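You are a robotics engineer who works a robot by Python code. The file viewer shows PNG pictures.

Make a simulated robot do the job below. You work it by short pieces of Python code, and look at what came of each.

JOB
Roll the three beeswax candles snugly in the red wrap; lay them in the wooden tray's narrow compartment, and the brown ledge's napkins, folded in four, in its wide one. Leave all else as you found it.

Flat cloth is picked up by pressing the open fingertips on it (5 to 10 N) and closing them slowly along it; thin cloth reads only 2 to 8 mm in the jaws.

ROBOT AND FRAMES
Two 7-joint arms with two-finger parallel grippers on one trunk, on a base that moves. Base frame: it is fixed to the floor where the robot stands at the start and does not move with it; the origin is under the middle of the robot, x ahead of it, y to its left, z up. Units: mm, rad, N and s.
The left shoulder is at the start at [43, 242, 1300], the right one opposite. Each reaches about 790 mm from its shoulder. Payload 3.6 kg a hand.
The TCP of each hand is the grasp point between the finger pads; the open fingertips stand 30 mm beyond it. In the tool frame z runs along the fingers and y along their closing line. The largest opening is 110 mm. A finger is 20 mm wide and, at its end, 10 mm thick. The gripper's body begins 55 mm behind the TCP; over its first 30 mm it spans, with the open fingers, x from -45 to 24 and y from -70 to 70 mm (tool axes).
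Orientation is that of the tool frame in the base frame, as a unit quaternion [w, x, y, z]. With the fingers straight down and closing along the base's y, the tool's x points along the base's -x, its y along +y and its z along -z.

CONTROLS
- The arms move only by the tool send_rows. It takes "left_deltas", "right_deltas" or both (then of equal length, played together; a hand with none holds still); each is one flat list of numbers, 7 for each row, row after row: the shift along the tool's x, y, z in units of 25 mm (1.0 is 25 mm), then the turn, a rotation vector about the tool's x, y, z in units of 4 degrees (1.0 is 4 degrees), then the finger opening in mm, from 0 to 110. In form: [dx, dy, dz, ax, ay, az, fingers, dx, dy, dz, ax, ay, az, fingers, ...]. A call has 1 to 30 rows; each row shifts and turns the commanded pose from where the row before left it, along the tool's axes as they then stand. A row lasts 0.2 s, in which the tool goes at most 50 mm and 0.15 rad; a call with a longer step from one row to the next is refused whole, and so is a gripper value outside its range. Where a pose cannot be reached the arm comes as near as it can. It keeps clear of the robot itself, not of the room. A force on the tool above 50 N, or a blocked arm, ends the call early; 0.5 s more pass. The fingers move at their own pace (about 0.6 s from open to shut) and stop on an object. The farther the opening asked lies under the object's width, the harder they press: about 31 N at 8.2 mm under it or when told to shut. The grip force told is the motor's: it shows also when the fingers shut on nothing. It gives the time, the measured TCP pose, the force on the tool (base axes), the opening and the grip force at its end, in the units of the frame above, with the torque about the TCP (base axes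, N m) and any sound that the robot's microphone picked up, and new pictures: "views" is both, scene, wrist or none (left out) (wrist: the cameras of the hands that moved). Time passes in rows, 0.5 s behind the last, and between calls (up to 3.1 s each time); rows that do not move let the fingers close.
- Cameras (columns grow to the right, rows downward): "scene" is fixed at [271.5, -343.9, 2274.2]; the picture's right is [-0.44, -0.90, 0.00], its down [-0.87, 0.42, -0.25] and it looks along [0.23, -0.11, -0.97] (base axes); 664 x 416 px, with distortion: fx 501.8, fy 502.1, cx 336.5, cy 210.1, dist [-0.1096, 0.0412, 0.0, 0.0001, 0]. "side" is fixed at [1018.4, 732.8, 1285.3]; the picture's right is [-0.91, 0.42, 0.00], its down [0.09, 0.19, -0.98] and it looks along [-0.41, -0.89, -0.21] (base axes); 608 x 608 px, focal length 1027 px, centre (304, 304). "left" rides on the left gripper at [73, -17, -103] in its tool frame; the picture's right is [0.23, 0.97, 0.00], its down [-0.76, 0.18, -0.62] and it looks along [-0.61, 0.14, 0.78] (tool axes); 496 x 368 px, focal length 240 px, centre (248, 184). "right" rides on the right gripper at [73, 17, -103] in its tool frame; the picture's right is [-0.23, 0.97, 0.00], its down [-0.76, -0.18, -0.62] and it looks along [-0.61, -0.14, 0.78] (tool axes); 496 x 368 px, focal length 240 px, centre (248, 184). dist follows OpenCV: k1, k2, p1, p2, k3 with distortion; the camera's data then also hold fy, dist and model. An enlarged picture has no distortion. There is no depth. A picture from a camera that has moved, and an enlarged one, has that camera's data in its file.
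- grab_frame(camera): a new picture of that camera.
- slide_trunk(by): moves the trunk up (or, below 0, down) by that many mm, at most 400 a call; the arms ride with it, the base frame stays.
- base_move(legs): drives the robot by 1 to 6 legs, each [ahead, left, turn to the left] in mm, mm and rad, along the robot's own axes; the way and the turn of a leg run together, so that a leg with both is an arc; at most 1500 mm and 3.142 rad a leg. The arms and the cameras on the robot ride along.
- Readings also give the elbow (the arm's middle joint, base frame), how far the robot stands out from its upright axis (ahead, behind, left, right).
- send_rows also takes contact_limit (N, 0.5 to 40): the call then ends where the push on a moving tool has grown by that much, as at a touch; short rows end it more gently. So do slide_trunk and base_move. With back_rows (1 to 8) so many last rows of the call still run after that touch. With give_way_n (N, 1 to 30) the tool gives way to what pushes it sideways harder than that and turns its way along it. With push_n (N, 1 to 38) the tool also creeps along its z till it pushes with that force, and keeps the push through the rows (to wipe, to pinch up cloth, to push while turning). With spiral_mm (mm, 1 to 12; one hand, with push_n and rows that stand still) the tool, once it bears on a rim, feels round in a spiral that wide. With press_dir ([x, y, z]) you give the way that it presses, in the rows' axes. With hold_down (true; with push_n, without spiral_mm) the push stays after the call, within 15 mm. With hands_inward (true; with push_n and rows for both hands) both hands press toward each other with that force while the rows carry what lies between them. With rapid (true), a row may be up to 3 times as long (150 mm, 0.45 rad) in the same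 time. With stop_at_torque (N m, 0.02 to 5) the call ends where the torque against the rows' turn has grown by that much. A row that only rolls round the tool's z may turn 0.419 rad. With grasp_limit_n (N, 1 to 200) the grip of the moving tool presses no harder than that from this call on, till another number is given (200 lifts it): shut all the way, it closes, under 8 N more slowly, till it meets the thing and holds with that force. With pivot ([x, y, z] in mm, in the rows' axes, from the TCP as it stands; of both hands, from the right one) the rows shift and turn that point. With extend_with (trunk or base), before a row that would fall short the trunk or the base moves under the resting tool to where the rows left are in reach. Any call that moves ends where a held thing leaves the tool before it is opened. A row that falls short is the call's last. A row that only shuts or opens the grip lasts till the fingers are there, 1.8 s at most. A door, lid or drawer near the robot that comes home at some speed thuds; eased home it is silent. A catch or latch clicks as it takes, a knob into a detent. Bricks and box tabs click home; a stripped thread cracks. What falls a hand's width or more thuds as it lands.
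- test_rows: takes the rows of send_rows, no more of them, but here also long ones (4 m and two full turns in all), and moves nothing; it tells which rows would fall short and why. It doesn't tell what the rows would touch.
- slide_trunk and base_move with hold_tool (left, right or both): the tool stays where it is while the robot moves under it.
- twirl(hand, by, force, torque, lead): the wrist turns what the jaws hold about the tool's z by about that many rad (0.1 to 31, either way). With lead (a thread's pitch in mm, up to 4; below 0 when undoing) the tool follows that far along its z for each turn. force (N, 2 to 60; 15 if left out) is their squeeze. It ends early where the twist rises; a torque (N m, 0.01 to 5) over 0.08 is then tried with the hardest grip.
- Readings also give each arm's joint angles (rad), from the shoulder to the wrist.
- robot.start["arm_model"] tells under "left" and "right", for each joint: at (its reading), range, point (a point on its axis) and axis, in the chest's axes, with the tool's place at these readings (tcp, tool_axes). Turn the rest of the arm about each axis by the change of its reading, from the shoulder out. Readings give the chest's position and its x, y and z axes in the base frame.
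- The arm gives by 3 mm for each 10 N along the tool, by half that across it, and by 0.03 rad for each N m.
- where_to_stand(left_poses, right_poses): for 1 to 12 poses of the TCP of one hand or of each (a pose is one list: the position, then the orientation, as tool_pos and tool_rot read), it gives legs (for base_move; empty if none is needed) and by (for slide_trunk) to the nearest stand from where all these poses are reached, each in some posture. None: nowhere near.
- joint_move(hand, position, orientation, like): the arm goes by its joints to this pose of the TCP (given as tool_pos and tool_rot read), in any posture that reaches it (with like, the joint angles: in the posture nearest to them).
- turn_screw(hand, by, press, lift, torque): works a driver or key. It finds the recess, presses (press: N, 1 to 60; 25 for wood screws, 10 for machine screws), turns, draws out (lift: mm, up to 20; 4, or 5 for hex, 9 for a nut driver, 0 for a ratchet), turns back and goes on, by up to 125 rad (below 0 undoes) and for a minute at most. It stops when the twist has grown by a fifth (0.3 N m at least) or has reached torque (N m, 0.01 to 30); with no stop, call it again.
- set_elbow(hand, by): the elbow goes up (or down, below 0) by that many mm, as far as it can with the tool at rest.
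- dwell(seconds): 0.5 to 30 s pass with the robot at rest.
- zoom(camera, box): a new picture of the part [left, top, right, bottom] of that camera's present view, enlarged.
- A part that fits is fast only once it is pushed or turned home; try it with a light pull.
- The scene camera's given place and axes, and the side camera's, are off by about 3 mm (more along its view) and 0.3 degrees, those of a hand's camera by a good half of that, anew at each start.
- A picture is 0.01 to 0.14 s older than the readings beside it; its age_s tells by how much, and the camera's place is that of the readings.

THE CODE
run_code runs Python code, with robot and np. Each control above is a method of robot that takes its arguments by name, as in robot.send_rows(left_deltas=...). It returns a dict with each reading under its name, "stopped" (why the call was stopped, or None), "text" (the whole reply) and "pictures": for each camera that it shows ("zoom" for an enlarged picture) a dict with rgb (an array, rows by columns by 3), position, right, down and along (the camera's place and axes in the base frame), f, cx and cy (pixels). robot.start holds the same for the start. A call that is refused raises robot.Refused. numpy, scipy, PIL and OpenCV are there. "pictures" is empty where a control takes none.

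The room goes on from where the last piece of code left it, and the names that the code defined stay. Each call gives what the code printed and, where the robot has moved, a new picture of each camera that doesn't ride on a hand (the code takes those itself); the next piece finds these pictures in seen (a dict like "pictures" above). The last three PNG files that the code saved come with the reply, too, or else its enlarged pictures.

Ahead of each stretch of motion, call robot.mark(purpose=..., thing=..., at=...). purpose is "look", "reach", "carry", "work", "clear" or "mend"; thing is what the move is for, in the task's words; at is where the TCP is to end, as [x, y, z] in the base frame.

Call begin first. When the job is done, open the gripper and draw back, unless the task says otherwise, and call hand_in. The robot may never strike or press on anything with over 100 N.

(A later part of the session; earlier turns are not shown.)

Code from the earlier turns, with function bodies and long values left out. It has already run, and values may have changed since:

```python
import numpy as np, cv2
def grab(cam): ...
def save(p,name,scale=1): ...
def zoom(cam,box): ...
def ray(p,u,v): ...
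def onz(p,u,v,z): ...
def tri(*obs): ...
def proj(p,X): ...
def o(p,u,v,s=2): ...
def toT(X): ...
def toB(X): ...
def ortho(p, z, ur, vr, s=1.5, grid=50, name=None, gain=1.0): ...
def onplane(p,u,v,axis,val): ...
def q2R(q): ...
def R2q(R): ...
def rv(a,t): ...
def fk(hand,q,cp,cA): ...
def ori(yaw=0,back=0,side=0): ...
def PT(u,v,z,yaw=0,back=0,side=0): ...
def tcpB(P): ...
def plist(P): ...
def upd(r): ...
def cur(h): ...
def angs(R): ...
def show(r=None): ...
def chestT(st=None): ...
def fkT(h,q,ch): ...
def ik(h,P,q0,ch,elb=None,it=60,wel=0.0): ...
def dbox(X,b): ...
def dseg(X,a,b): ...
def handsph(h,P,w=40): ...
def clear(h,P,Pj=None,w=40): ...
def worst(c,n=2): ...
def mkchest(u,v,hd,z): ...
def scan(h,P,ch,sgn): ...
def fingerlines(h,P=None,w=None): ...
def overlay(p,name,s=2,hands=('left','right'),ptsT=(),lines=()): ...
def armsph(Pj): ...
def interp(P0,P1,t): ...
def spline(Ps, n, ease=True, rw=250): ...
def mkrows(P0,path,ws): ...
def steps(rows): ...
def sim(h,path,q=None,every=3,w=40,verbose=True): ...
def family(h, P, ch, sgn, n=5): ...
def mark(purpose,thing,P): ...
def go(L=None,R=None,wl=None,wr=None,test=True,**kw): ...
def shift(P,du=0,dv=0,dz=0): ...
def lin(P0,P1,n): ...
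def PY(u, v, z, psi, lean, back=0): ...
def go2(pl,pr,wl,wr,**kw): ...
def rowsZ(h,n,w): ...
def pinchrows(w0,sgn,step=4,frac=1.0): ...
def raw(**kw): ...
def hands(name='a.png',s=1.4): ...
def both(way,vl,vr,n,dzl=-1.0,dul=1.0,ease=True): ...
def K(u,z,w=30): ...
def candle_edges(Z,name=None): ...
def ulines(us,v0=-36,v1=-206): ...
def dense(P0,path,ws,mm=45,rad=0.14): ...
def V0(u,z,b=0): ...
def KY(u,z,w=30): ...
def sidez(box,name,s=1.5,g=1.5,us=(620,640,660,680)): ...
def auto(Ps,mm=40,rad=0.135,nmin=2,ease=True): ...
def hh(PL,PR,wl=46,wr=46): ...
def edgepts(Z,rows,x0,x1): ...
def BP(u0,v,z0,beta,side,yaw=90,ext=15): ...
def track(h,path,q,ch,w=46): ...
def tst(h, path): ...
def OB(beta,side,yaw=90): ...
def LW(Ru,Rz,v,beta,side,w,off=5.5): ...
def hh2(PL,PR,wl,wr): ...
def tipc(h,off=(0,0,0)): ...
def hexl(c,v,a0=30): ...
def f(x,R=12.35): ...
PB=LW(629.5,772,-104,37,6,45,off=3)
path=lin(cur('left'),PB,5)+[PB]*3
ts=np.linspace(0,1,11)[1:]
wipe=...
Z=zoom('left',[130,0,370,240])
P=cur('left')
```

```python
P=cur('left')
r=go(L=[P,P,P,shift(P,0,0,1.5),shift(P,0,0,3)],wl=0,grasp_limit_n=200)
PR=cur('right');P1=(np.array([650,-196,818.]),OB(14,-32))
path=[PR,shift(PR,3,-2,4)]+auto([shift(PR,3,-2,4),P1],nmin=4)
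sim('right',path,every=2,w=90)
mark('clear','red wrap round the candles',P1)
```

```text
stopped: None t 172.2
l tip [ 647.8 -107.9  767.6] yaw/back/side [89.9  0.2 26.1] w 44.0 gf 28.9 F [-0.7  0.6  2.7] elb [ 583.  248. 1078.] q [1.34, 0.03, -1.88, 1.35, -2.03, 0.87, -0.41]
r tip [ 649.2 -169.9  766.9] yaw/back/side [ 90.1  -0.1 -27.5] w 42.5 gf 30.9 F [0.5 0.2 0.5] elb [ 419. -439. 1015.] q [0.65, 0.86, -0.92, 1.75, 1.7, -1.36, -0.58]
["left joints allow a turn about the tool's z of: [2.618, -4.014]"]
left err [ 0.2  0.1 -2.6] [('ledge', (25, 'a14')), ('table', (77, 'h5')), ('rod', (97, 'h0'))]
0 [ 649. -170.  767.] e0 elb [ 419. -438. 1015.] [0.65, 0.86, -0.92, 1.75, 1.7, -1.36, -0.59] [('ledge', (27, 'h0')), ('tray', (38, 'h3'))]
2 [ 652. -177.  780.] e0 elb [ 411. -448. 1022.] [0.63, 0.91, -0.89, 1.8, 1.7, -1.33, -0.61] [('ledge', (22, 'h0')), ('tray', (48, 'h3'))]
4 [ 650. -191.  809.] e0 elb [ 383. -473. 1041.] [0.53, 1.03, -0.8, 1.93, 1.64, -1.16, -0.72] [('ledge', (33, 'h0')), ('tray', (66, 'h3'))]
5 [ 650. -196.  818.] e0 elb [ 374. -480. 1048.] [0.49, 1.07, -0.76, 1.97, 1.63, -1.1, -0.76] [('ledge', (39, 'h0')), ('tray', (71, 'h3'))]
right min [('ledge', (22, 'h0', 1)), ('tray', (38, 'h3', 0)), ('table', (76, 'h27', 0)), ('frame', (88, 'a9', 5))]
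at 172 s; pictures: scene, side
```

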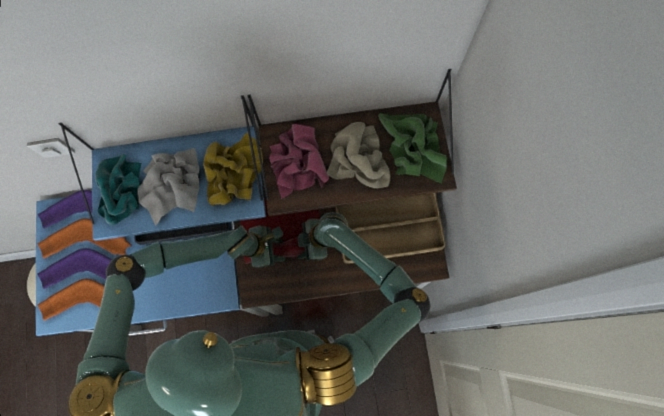

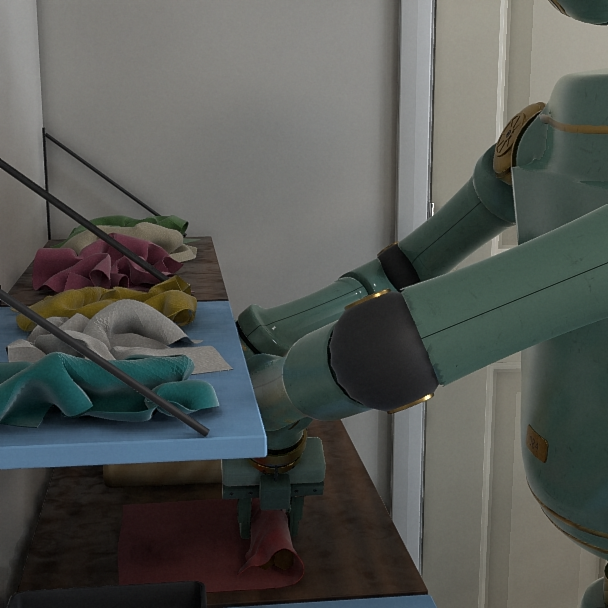

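```python
r=go(R=path,wr=[70,90,90,90,90,90][:len(path)]+[90]*(len(path)-6))
sidez([200,450,340,590],'s.png',s=1.5,g=1.8,us=())
hands('h.png')
```

```text
stopped: None t 174.1
l tip [ 647.5 -107.7  766.7] yaw/back/side [90.1  0.4 25.9] w 43.8 gf 28.3 F [ 0.1 -0.2  0.1] elb [ 583.  248. 1078.] q [1.34, 0.03, -1.88, 1.35, -2.04, 0.87, -0.4]
r tip [ 649.8 -196.   819.2] yaw/back/side [ 97.3  12.  -33. ] w 90.5 gf 0.1 F [0.  0.2 0.2] elb [ 373. -481. 1049.] q [0.49, 1.07, -0.76, 1.98, 1.63, -1.09, -0.76]
["right joints allow a turn about the tool's z of: [3.665, -2.094]"]
right err [-0.2 -0.   1.2] [('ledge', (39, 'h0')), ('tray', (72, 'h3')), ('frame', (87, 'a9'))]
at 174 s; pictures: scene, side, s.png, h.png
```

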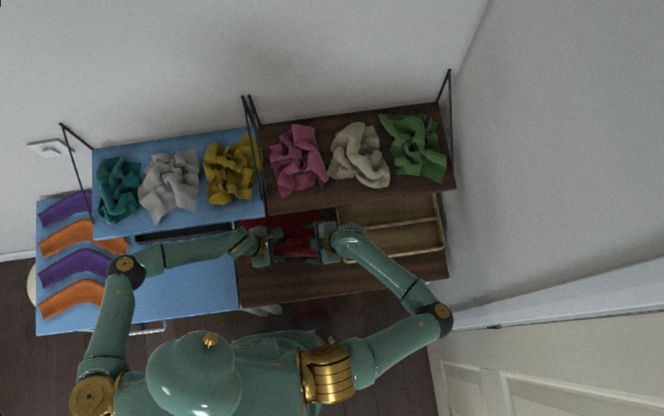

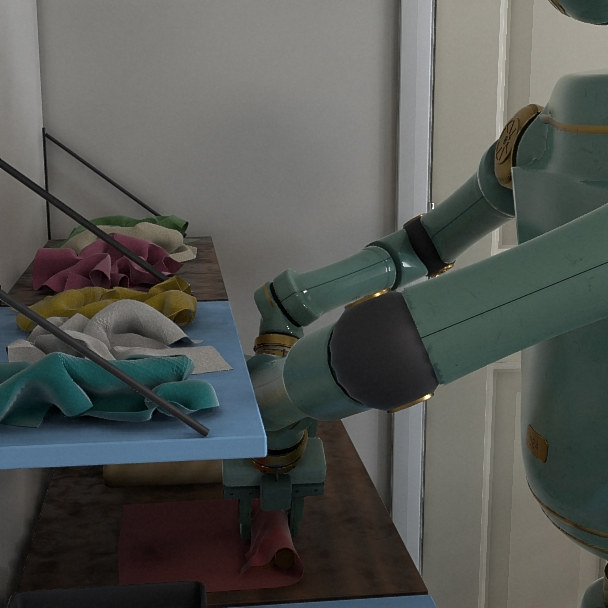

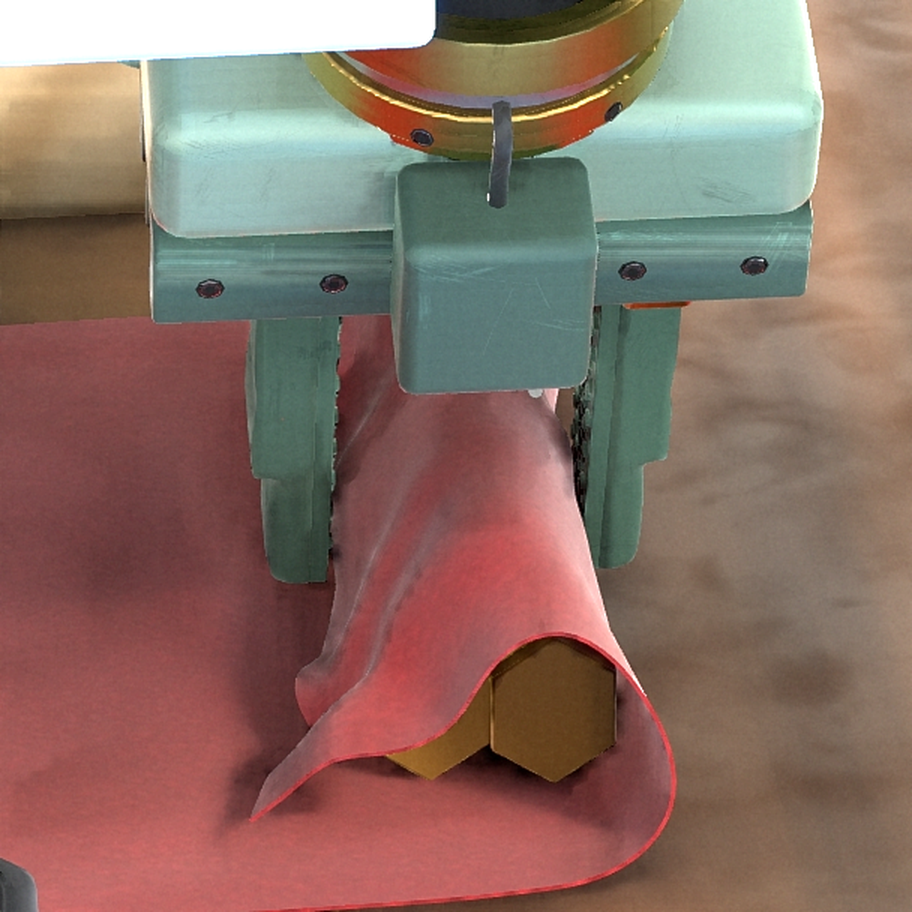

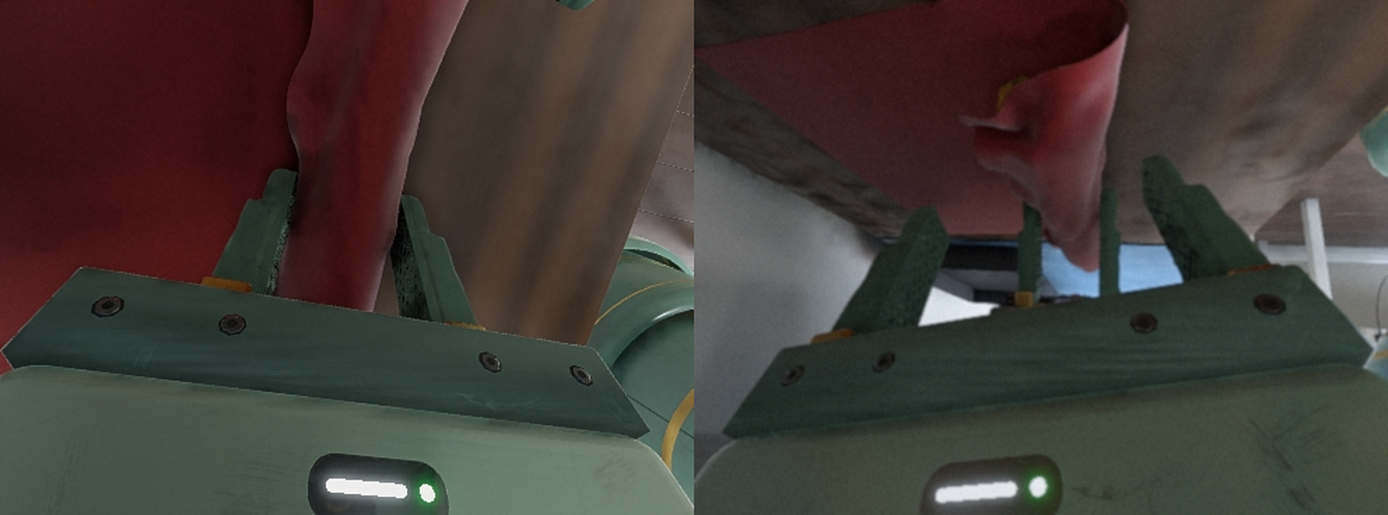

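```python
Z=zoom('right',[150,0,350,200]);Z['rgb']=np.clip(Z['rgb']*1.8,0,255).astype(np.uint8);save(Z,'r.png',2)
Z=zoom('left',[130,0,370,240]);Z['rgb']=np.clip(Z['rgb']*1.8,0,255).astype(np.uint8);save(Z,'l.png',1.5)
```

```text
at 174 s; pictures: r.png, l.png
```

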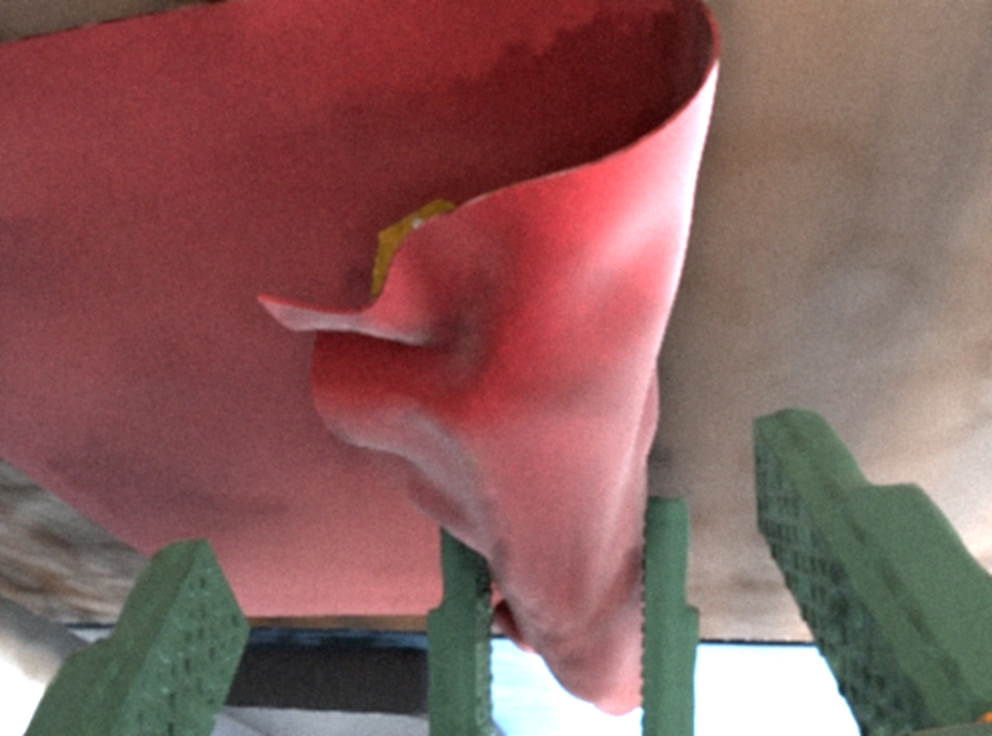

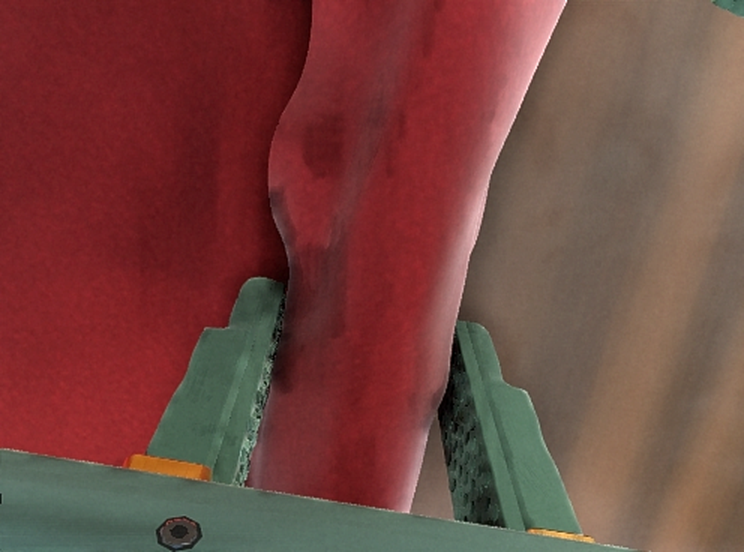

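```python
U0=556.0;Z0=812.0
EL=12.8
def LB(u0,z0,b,v=-107.7,s=25.9): return BP(u0,v,z0,b,s,ext=EL)
pl=spline([cur('left'),LB(630,791,0),LB(585,801,-8),LB(560,808,-32),LB(U0,Z0,-60)],17)
pl=[cur('left')]*3+pl
def along(P,d): return (P[0]+d*P[1][:,2],P[1])
RG=BP(U0+2.3,-143,Z0,60,-26,ext=13)
W1=(np.array([605,-192,846.]),OB(35,-28));W2=along(RG,-68)
pr=spline([cur('right'),W1,W2],12);pr+= [W2]*(len(pl)-len(pr))
print(steps(mkrows(cur('left'),pl,0)),steps(mkrows(cur('right'),pr,0)),W2[0])
sim('left',pl,every=3,w=44);sim('right',pr,every=3,w=70)
def fb(PL,PR,w):
    c=PL[0]-EL*np.array([PL[1][0,2],0,PL[1][2,2]])/np.hypot(PL[1][0,2],PL[1][2,2])
    F=np.array([PR[0]+PR[1]@np.array([0,sg*(w/2+5),z]) for sg in(-1,1) for z in(0,-20,-40,-60)])
    return round(np.hypot(F[:,0]-c[0],F[:,2]-c[2]).min())
print([fb(a,b,70) for a,b in zip(pl,pr)],[hh2(a,b,44,70)[0] for a,b in zip(pl,pr)])
print(robot.test_rows(left_deltas=mkrows(cur('left'),pl,0),right_deltas=mkrows(cur('right'),pr,70))['text'])
```

```text
(np.float64(17.6), np.float64(0.089)) (np.float64(17.9), np.float64(0.086)) [ 516.6 -172.8  836.1]
0 [ 648. -108.  767.] e0 elb [ 584.  247. 1078.] [1.34, 0.03, -1.88, 1.35, -2.04, 0.87, -0.4] [('ledge', (26, 'a14')), ('table', (77, 'h5'))]
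3 [ 639. -108.  773.] e0 elb [ 585.  251. 1082.] [1.35, 0.03, -1.88, 1.4, -2.06, 0.88, -0.36] [('ledge', (27, 'h0')), ('table', (83, 'h5'))]
6 [ 594. -108.  786.] e0 elb [ 587.  259. 1084.] [1.36, 0.06, -1.87, 1.52, -2.05, 0.93, -0.29] [('ledge', (38, 'h0')), ('table', (93, 'h27'))]
9 [ 565. -108.  793.] e0 elb [ 582.  259. 1073.] [1.32, 0.06, -1.82, 1.46, -1.79, 1.02, -0.47] [('ledge', (28, 'h0')), ('table', (85, 'h7'))]
12 [ 552. -108.  798.] e0 elb [ 574.  247. 1057.] [1.26, 0.03, -1.75, 1.27, -1.54, 1.21, -0.74] [('ledge', (21, 'h0')), ('table', (67, 'h7'))]
15 [ 547. -108.  802.] e0 elb [ 565.  224. 1045.] [1.21, -0.05, -1.72, 1.02, -1.38, 1.44, -0.98] [('ledge', (24, 'a14')), ('table', (49, 'h7'))]
18 [ 545. -108.  805.] e0 elb [ 555.  195. 1038.] [1.17, -0.14, -1.73, 0.77, -1.31, 1.67, -1.16] [('ledge', (33, 'a13')), ('table', (35, 'h7'))]
19 [ 545. -108.  806.] e0 elb [ 551.  186. 1037.] [1.16, -0.17, -1.74, 0.69, -1.3, 1.73, -1.21] [('table', (32, 'h7')), ('ledge', (35, 'a13'))]
left min [('ledge', (21, 'h0', 11)), ('table', (32, 'h7', 19)), ('bin', (66, 'h0', 19)), ('rod', (90, 'h0', 12))]
0 [ 646. -196.  824.] e0 elb [ 367. -485. 1053.] [0.46, 1.1, -0.75, 2.02, 1.57, -1.04, -0.75] [('ledge', (49, 'h0')), ('tray', (76, 'h3'))]
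3 [ 624. -194.  841.] e0 elb [ 336. -502. 1075.] [0.27, 1.21, -0.68, 2.23, 1.19, -0.84, -0.62] [('frame', (66, 'a9')), ('wallR', (78, 'a9'))]
6 [ 586. -189.  846.] e0 elb [ 286. -507. 1082.] [-0.17, 1.24, -0.5, 2.4, 0.44, -0.64, -0.32] [('wallR', (73, 'a9')), ('frame', (73, 'a9'))]
9 [ 539. -178.  841.] e0 elb [ 196. -477. 1056.] [-0.64, 1.01, -0.28, 2.43, -0.22, -0.48, -0.25] [('table', (90, 'h25')), ('wallR', (103, 'a9'))]
12 [ 517. -173.  836.] e0 elb [ 142. -443. 1046.] [-0.78, 0.83, -0.22, 2.4, -0.49, -0.31, -0.31] [('table', (93, 'h25')), ('wallR', (137, 'a9'))]
15 [ 517. -173.  836.] e0 elb [ 142. -443. 1046.] [-0.78, 0.83, -0.22, 2.4, -0.49, -0.31, -0.31] [('table', (93, 'h25')), ('wallR', (137, 'a9'))]
18 [ 517. -173.  836.] e0 elb [ 142. -443. 1046.] [-0.78, 0.83, -0.22, 2.4, -0.49, -0.31, -0.31] [('table', (93, 'h25')), ('wallR', (137, 'a9'))]
19 [ 517. -173.  836.] e0 elb [ 142. -443. 1046.] [-0.78, 0.83, -0.22, 2.4, -0.49, -0.31, -0.31] [('table', (93, 'h25')), ('wallR', (137, 'a9'))]
right min [('ledge', (49, 'h0', 0)), ('frame', (63, 'a9', 4)), ('wallR', (72, 'a9', 5)), ('tray', (76, 'h3', 0))]
[52, 58, 65, 63, 59, 53, 45, 44, 48, 54, 59, 65, 63, 62, 61, 60, 60, 60, 60, 60] [73, 73, 68, 66, 65, 65, 64, 58, 55, 54, 54, 57, 57, 57, 58, 58, 57, 56, 55, 55]
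every row is in reach
at 174 s; pictures: scene, side
```

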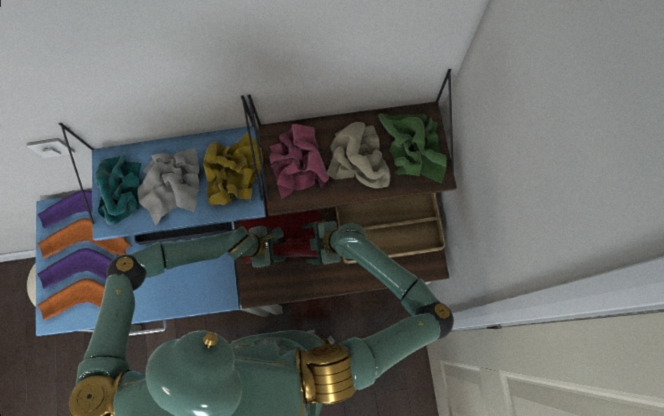

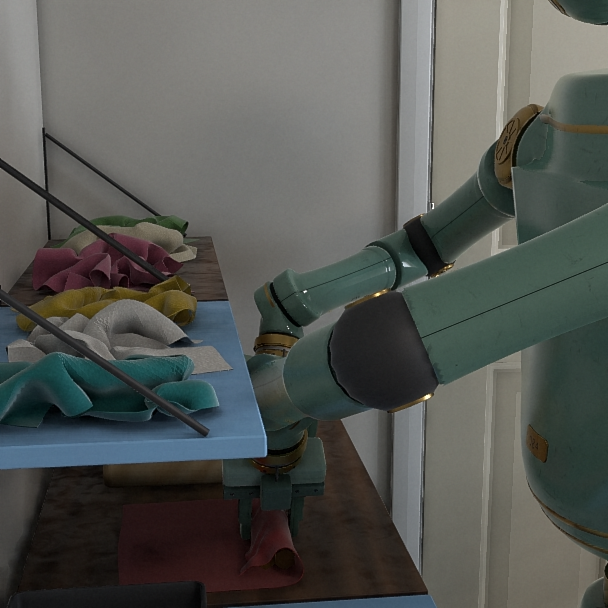

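```python
mark('work','roll the candles in the red wrap',pl[-1])
r=go(L=pl[:8],R=pr[:8],wl=0,wr=70)
sidez([220,440,380,600],'s.png',s=1.5,g=1.8,us=())
hands('h.png')
```

```text
stopped: None t 176.4
l tip [ 581.5 -107.1  789.9] yaw/back/side [94.  -8.  26.3] w 43.5 gf 27.8 F [ 0.1  0.  -1.9] elb [ 585.  261. 1082.] q [1.35, 0.07, -1.86, 1.54, -1.99, 0.95, -0.31]
r tip [ 570.1 -185.7  845.2] yaw/back/side [116.1  40.  -36.7] w 70.5 gf 0.0 F [-0.   0.4  0.2] elb [ 251. -498. 1069.] q [-0.39, 1.16, -0.36, 2.43, 0.24, -0.6, -0.34]
["left joints allow a turn about the tool's z of: [2.793, -3.84]", "right joints allow a turn about the tool's z of: [4.538, -3.316]"]
left err [0.2 0.6 1. ] [('ledge', (38, 'h0')), ('table', (94, 'h7')), ('rod', (110, 'a9'))]
right err [ 0.3 -0.1  0.1] [('wallR', (82, 'a9')), ('table', (95, 'h25')), ('frame', (98, 'a9'))]
at 177 s; pictures: scene, side, s.png, h.png
```

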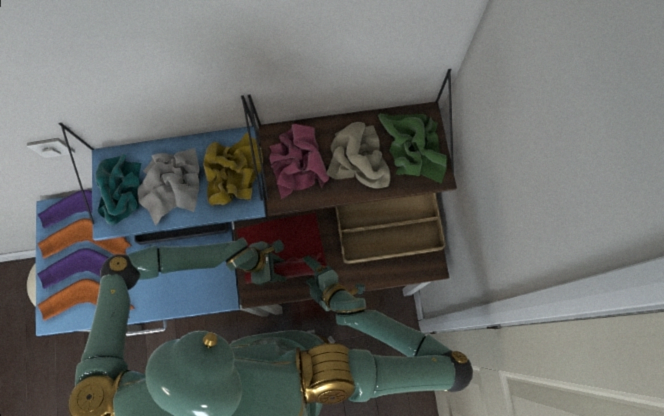

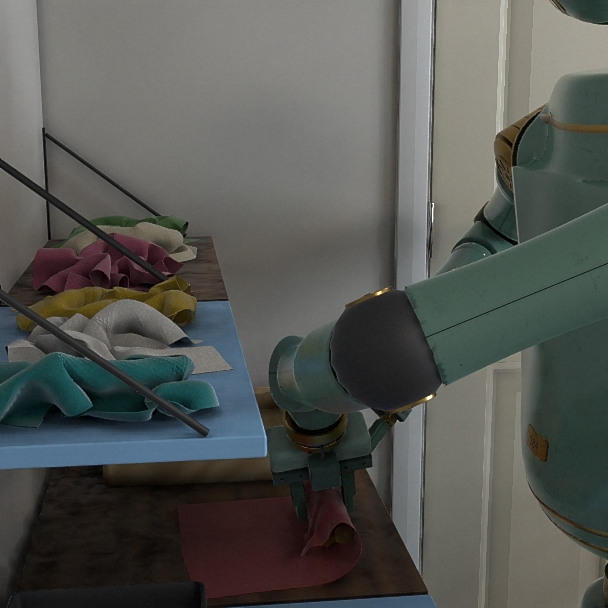

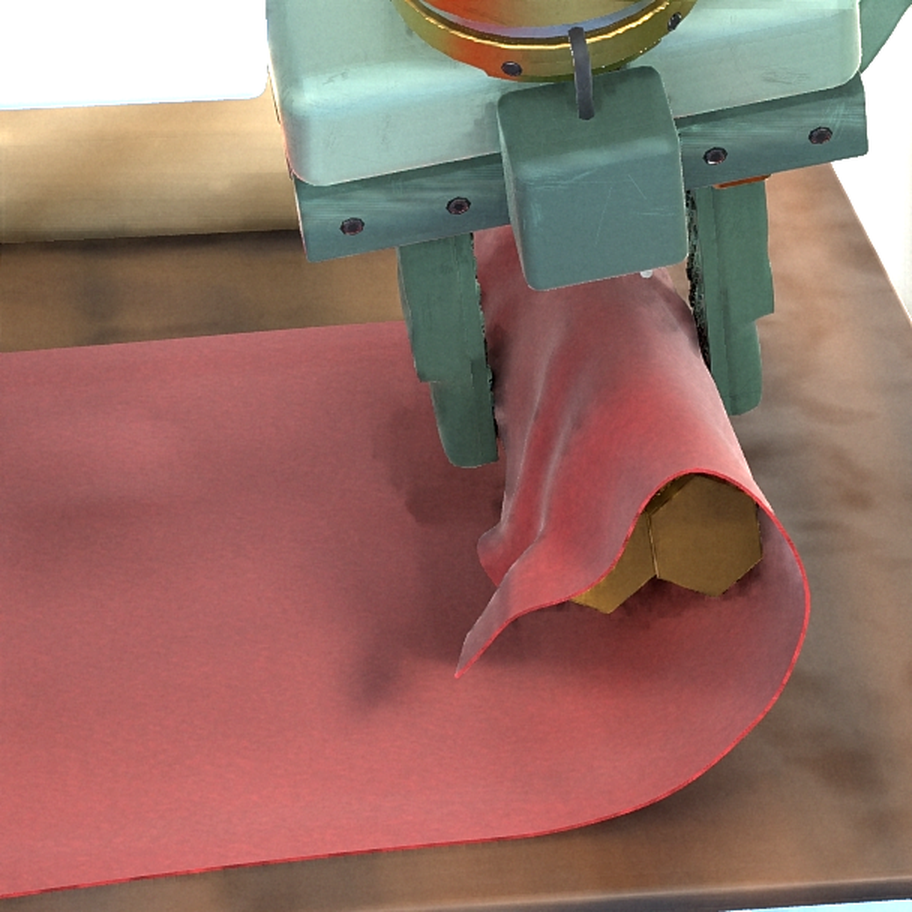

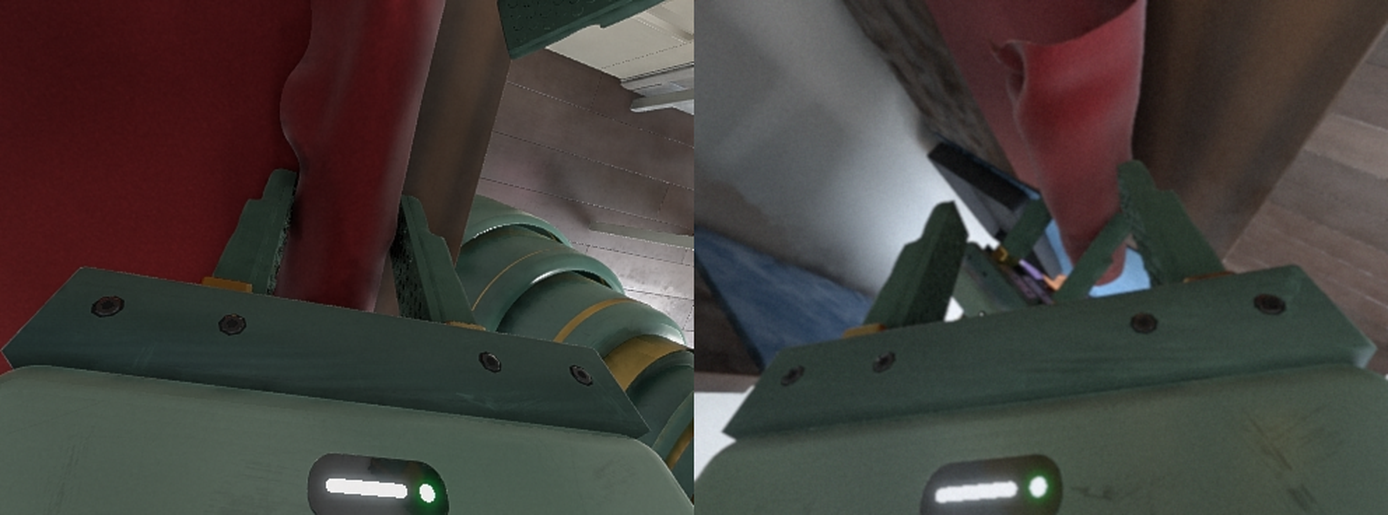

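```python
r=go(L=pl[8:],R=pr[8:],wl=0,wr=66)
sidez([230,440,400,610],'s.png',s=1.5,g=1.8,us=())
hands('h.png')
```

```text
stopped: None t 179.3
l tip [ 544.4 -108.4  805.1] yaw/back/side [127.  -51.1  44.1] w 43.8 gf 27.7 F [ 0.2  0.2 -1.9] elb [ 550.  186. 1037.] q [1.16, -0.17, -1.74, 0.69, -1.31, 1.73, -1.21]
r tip [ 516.7 -173.4  835.9] yaw/back/side [127.1  51.2 -44.6] w 66.5 gf 0.1 F [-0.1  0.4  0.1] elb [ 133. -434. 1043.] q [-0.8, 0.79, -0.19, 2.4, -0.36, -0.28, -0.47]
["left joints allow a turn about the tool's z of: [1.745, -4.363]", "right joints allow a turn about the tool's z of: [5.236, -3.665]"]
left err [-0.5 -0.7 -0.5] [('table', (31, 'h7')), ('ledge', (36, 'a13')), ('bin', (67, 'h0'))]
right err [ 0.  -0.6 -0.2] [('table', (92, 'h25')), ('wallR', (145, 'a9')), ('tray', (148, 'h3'))]
Traceback (most recent call last):
  File "code87", line 2, in <module>
    sidez([230,440,400,610],'s.png',s=1.5,g=1.8,us=())
    ~~~~~^^^^^^^^^^^^^^^^^^^^^^^^^^^^^^^^^^^^^^^^^^^^^
  File "code62", line 7, in sidez
    Zs=zoom('side',box);Zs['rgb']=np.clip(Zs['rgb']*g,0,255).astype(np.uint8)
  File "code2", line 10, in zoom
    return robot.zoom(camera=cam,box=box)['pictures']['zoom']
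           ~~~~~~~~~~^^^^^^^^^^^^^^^^^^^^
Refused: 610 is not a number from 0 to 608
at 179 s; pictures: scene, side
```

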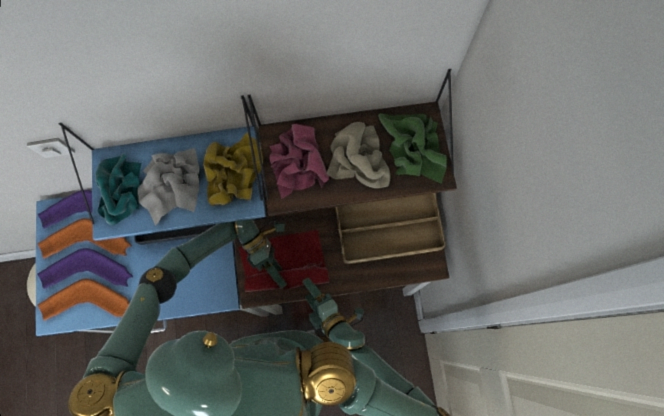

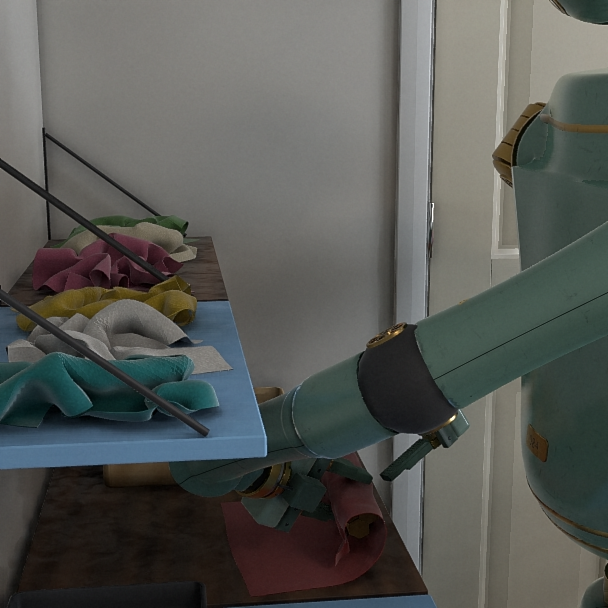

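```python
def sz(box,name='s.png',pts=(),lines=(),g=1.8,s=1.5):
    Zs=zoom('side',box);Zs['rgb']=np.clip(Zs['rgb']*g,0,255).astype(np.uint8);overlay(Zs,name,s,hands=(),ptsT=pts,lines=lines);return Zs
def bund(c,v,rot):
    L=[]
    for a in(210,330,90):
        cc=(c[0]+12.35*np.cos(np.radians(a-rot)),c[1]+12.35*np.sin(np.radians(a-rot)));L+=hexl(cc,v,30-rot)
    return L
Zs=sz([300,440,430,570],pts=tipc('left')+tipc('right'),lines=bund((555.5,811.5),-29,60))
hands('h.png')
Z=zoom('right',[150,0,400,220]);Z['rgb']=np.clip(Z['rgb']*1.6,0,255).astype(np.uint8);overlay(Z,'r.png',2,hands=(),ptsT=tipc('left')+tipc('right'),lines=bund((557.8,811.5),-143,60))
```

```text
at 180 s; pictures: s.png, h.png, r.png
```

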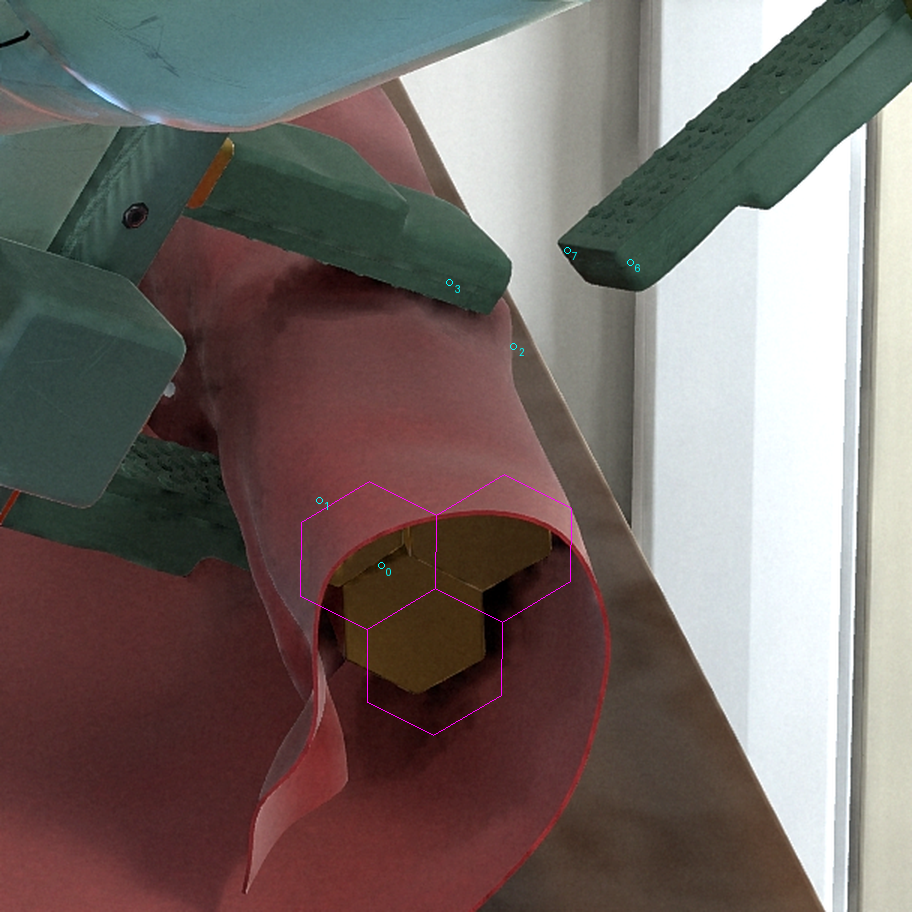

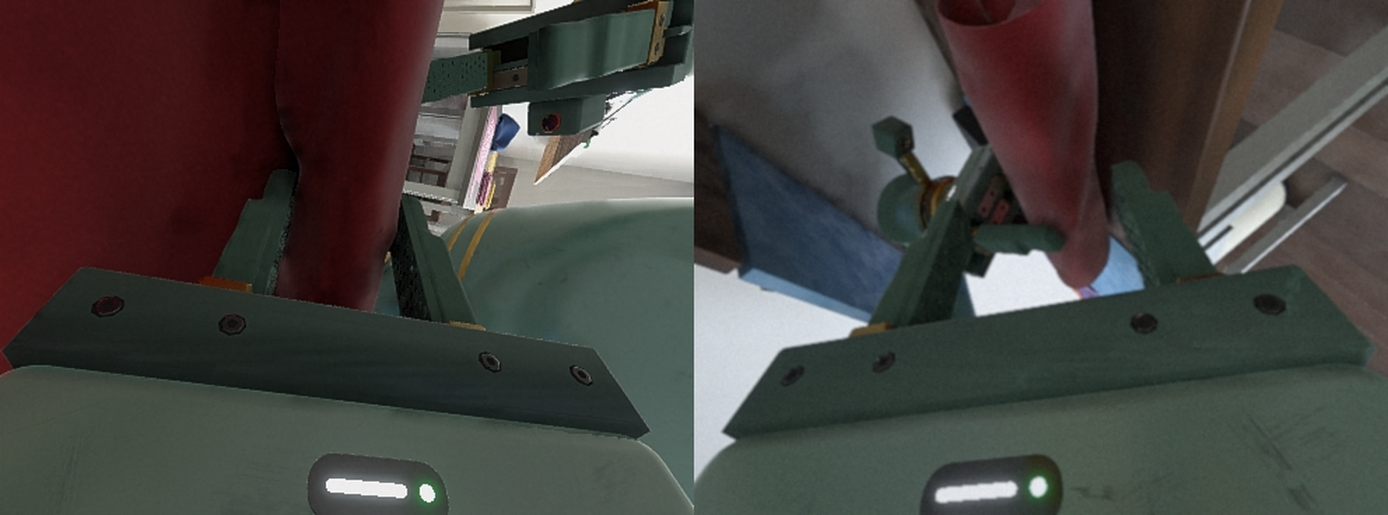

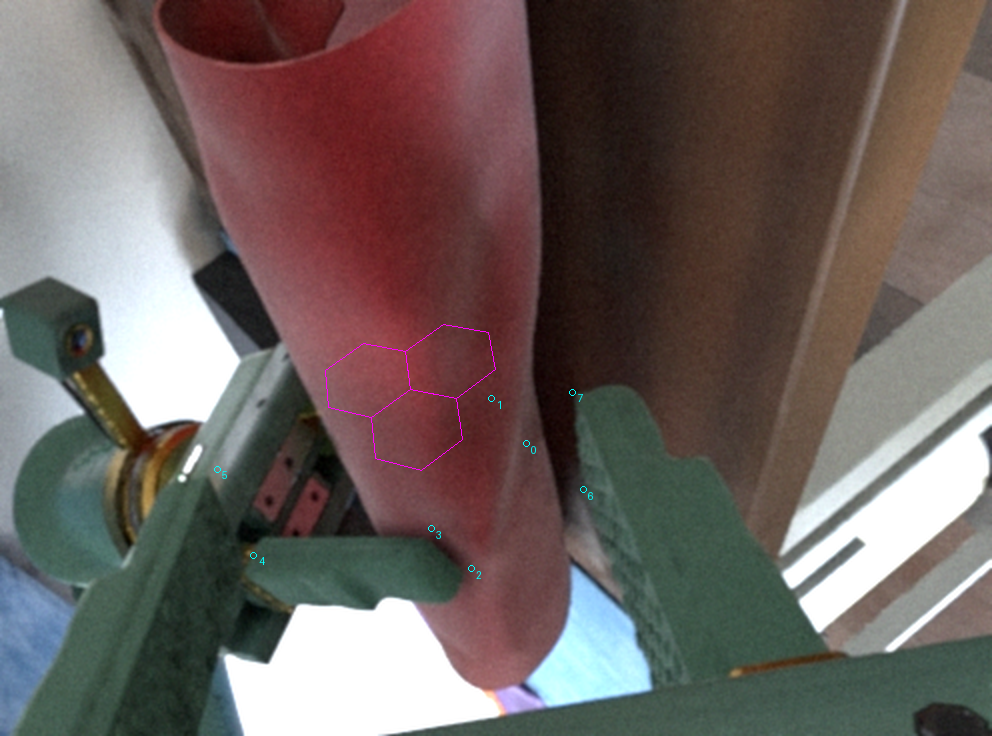

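```python
RG=BP(557.3,-143,812.5,60,-26,ext=14)
def inpl(P,d):
    a=P[1][:,2].copy();a[1]=0;a/=np.linalg.norm(a);return (P[0]+d*a,P[1])
RS=inpl(RG,-6)
pr=spline([cur('right'),RS],7)+[RS]*5
ws=[66,66,64,62,60,58,58,41,41,41,41,41]
print([hh2(cur('left'),P,44,60)[0] for P in pr]);sim('right',pr,every=4,w=60)
mark('reach','red wrap round the candles',RG)
r=go(R=pr,wr=ws,grasp_limit_n=1.5)
Zs=sz([300,440,430,570])
hands('h.png')
```

```text
[48, 43, 37, 32, 28, 25, 20, 20, 20, 20, 20, 20]
0 [ 521. -170.  833.] e0 elb [ 138. -434. 1037.] [-0.76, 0.79, -0.21, 2.38, -0.35, -0.29, -0.47] [('table', (87, 'h25')), ('tray', (143, 'h3'))]
4 [ 553. -150.  815.] e0 elb [ 173. -427. 1001.] [-0.54, 0.77, -0.37, 2.3, -0.28, -0.39, -0.48] [('table', (53, 'h25')), ('tray', (108, 'h3'))]
8 [ 564. -143.  808.] e0 elb [ 185. -423.  990.] [-0.47, 0.76, -0.42, 2.27, -0.26, -0.41, -0.49] [('table', (41, 'h25')), ('tray', (96, 'h3'))]
11 [ 564. -143.  808.] e0 elb [ 185. -423.  990.] [-0.47, 0.76, -0.42, 2.27, -0.26, -0.41, -0.49] [('table', (41, 'h25')), ('tray', (96, 'h3'))]
right min [('table', (41, 'h25', 6)), ('tray', (96, 'h3', 6)), ('wallR', (146, 'a9', 0)), ('frame', (199, 'a9', 6))]
stopped: None t 183.0
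l tip [ 545.2 -108.2  806. ] yaw/back/side [127.1 -51.1  44.4] w 43.8 gf 28.1 F [ 1.3 -0.4  0.9] elb [ 550.  186. 1037.] q [1.16, -0.17, -1.73, 0.69, -1.31, 1.73, -1.22]
r tip [ 563.9 -142.8  807.8] yaw/back/side [127.   51.1 -43.8] w 48.0 gf 1.7 F [-1.3  0.7  0. ] elb [ 184. -421.  990.] q [-0.47, 0.76, -0.42, 2.27, -0.26, -0.42, -0.49]
["right joints allow a turn about the tool's z of: [4.189, -3.665]"]
right err [-0.4  0.2 -0.7] [('table', (41, 'h25')), ('tray', (97, 'h3')), ('wallR', (158, 'a9'))]
at 183 s; pictures: scene, side, s.png, h.png
```

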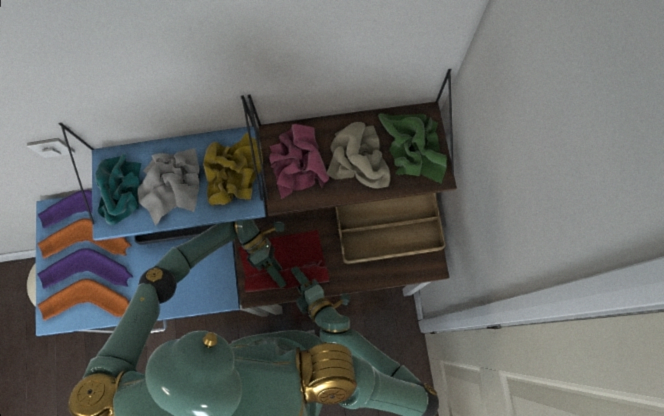

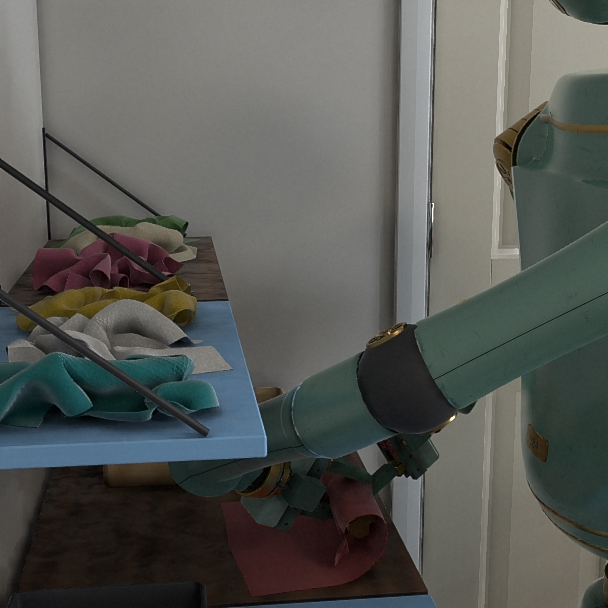

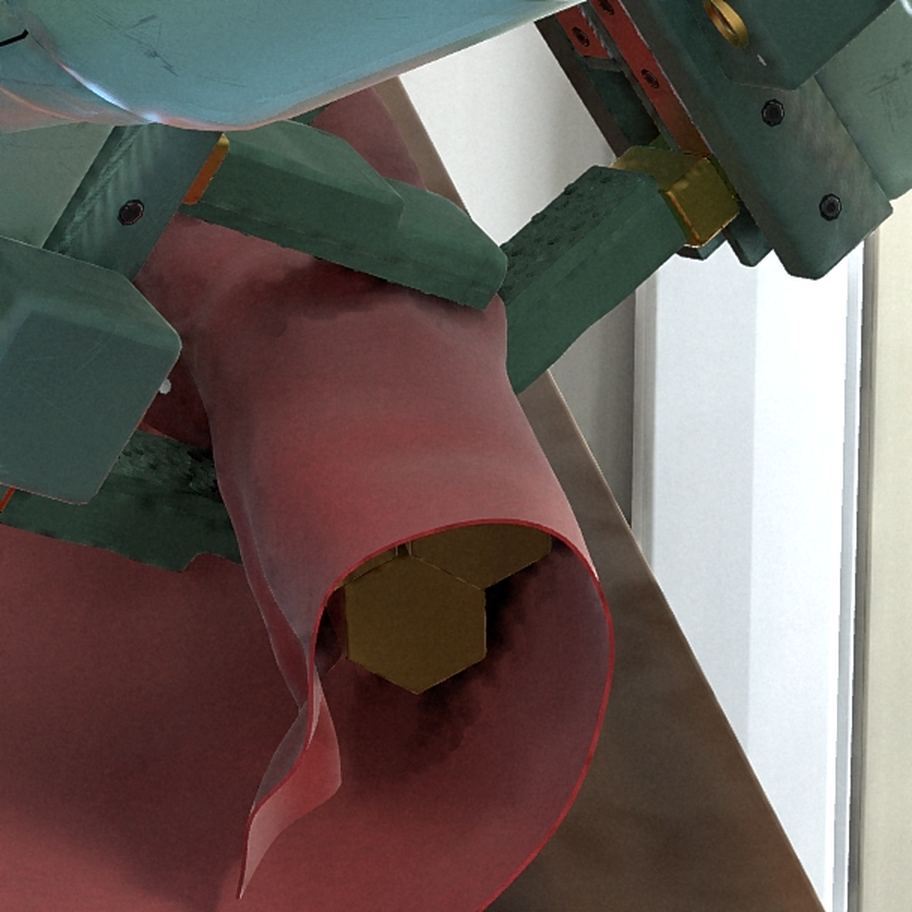

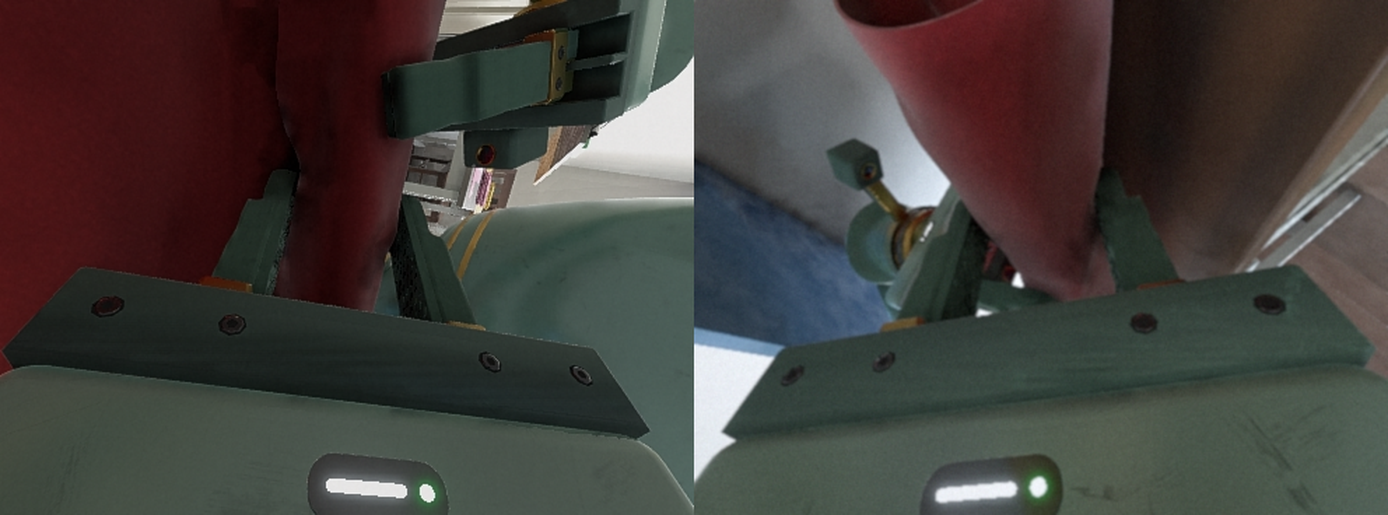

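```python
P=cur('right');P1=shift(P,-1.3,0,-2.3);P2=inpl(P1,6)
r=go(R=[P1,interp(P1,P2,.5),P2,P2],wr=41)
hands('h.png')
```

```text
stopped: None t 184.0
l tip [ 545.2 -108.2  804.7] yaw/back/side [126.8 -50.9  43.9] w 43.8 gf 27.9 F [ 1.6 -0.3 -3.7] elb [ 550.  186. 1037.] q [1.16, -0.17, -1.74, 0.69, -1.31, 1.73, -1.21]
r tip [ 567.8 -142.9  803.6] yaw/back/side [127.1  51.2 -44.1] w 48.0 gf 1.4 F [-1.8  0.5  1.9] elb [ 187. -420.  987.] q [-0.45, 0.75, -0.43, 2.24, -0.26, -0.4, -0.49]
["right joints allow a turn about the tool's z of: [4.189, -3.665]"]
right err [ 0.1 -0.1  1.1] [('table', (35, 'h25')), ('tray', (92, 'h3')), ('wallR', (160, 'a9'))]
at 184 s; pictures: scene, side, h.png
```

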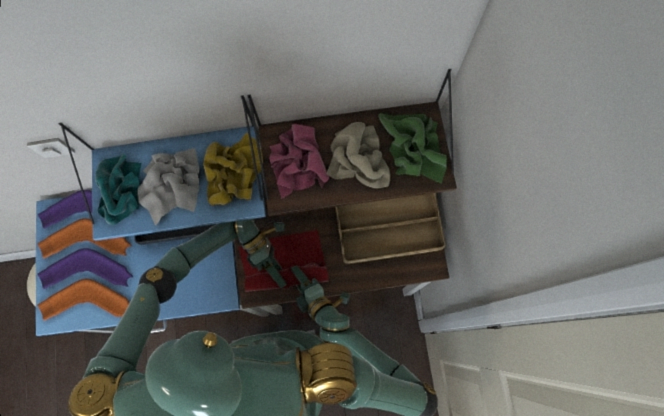

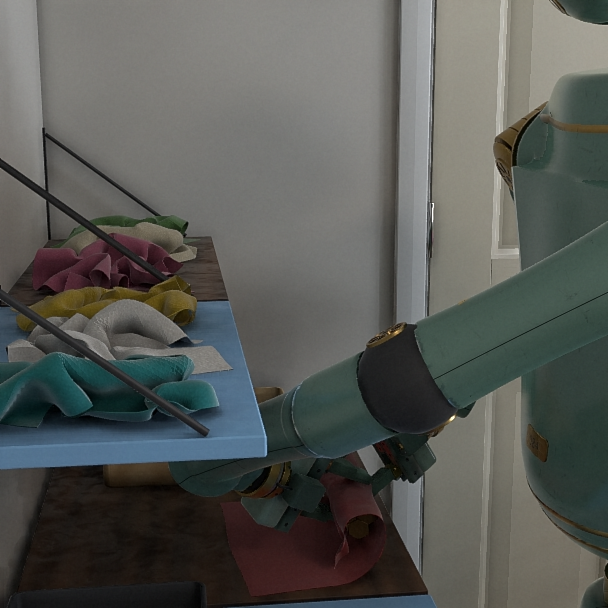

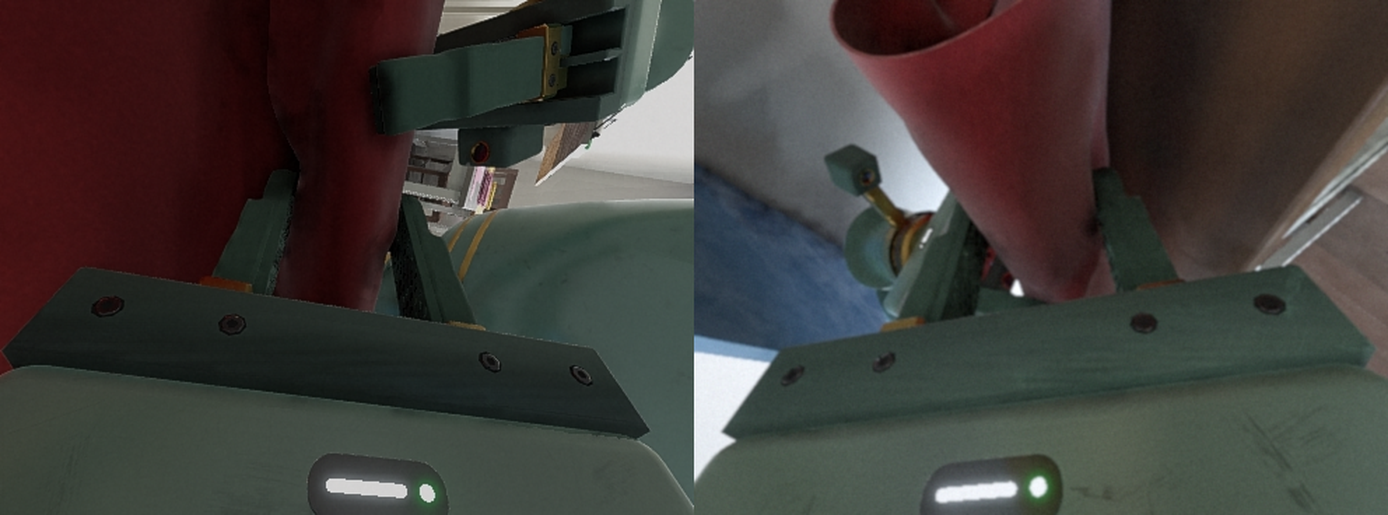

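```python
P=cur('right')
r=go(R=[P,P,P],wr=[38,30,0],grasp_limit_n=200)
Zs=sz([300,440,430,570])
hands('h.png')
```

```text
stopped: None t 185.0
l tip [ 545.1 -108.5  805. ] yaw/back/side [127.  -51.   43.9] w 43.8 gf 27.7 F [ 2.4 -0.8 -3.6] elb [ 550.  185. 1037.] q [1.16, -0.17, -1.74, 0.69, -1.31, 1.73, -1.21]
r tip [ 567.6 -143.1  803.7] yaw/back/side [127.5  51.1 -44.4] w 46.8 gf 30.3 F [-2.2  1.3  1.9] elb [ 186. -421.  987.] q [-0.45, 0.75, -0.43, 2.24, -0.26, -0.39, -0.49]
["right joints allow a turn about the tool's z of: [4.189, -3.665]"]
right err [-0.2 -0.2  0.1] [('table', (35, 'h25')), ('tray', (91, 'h3')), ('wallR', (160, 'a9'))]
at 185 s; pictures: scene, side, s.png, h.png
```

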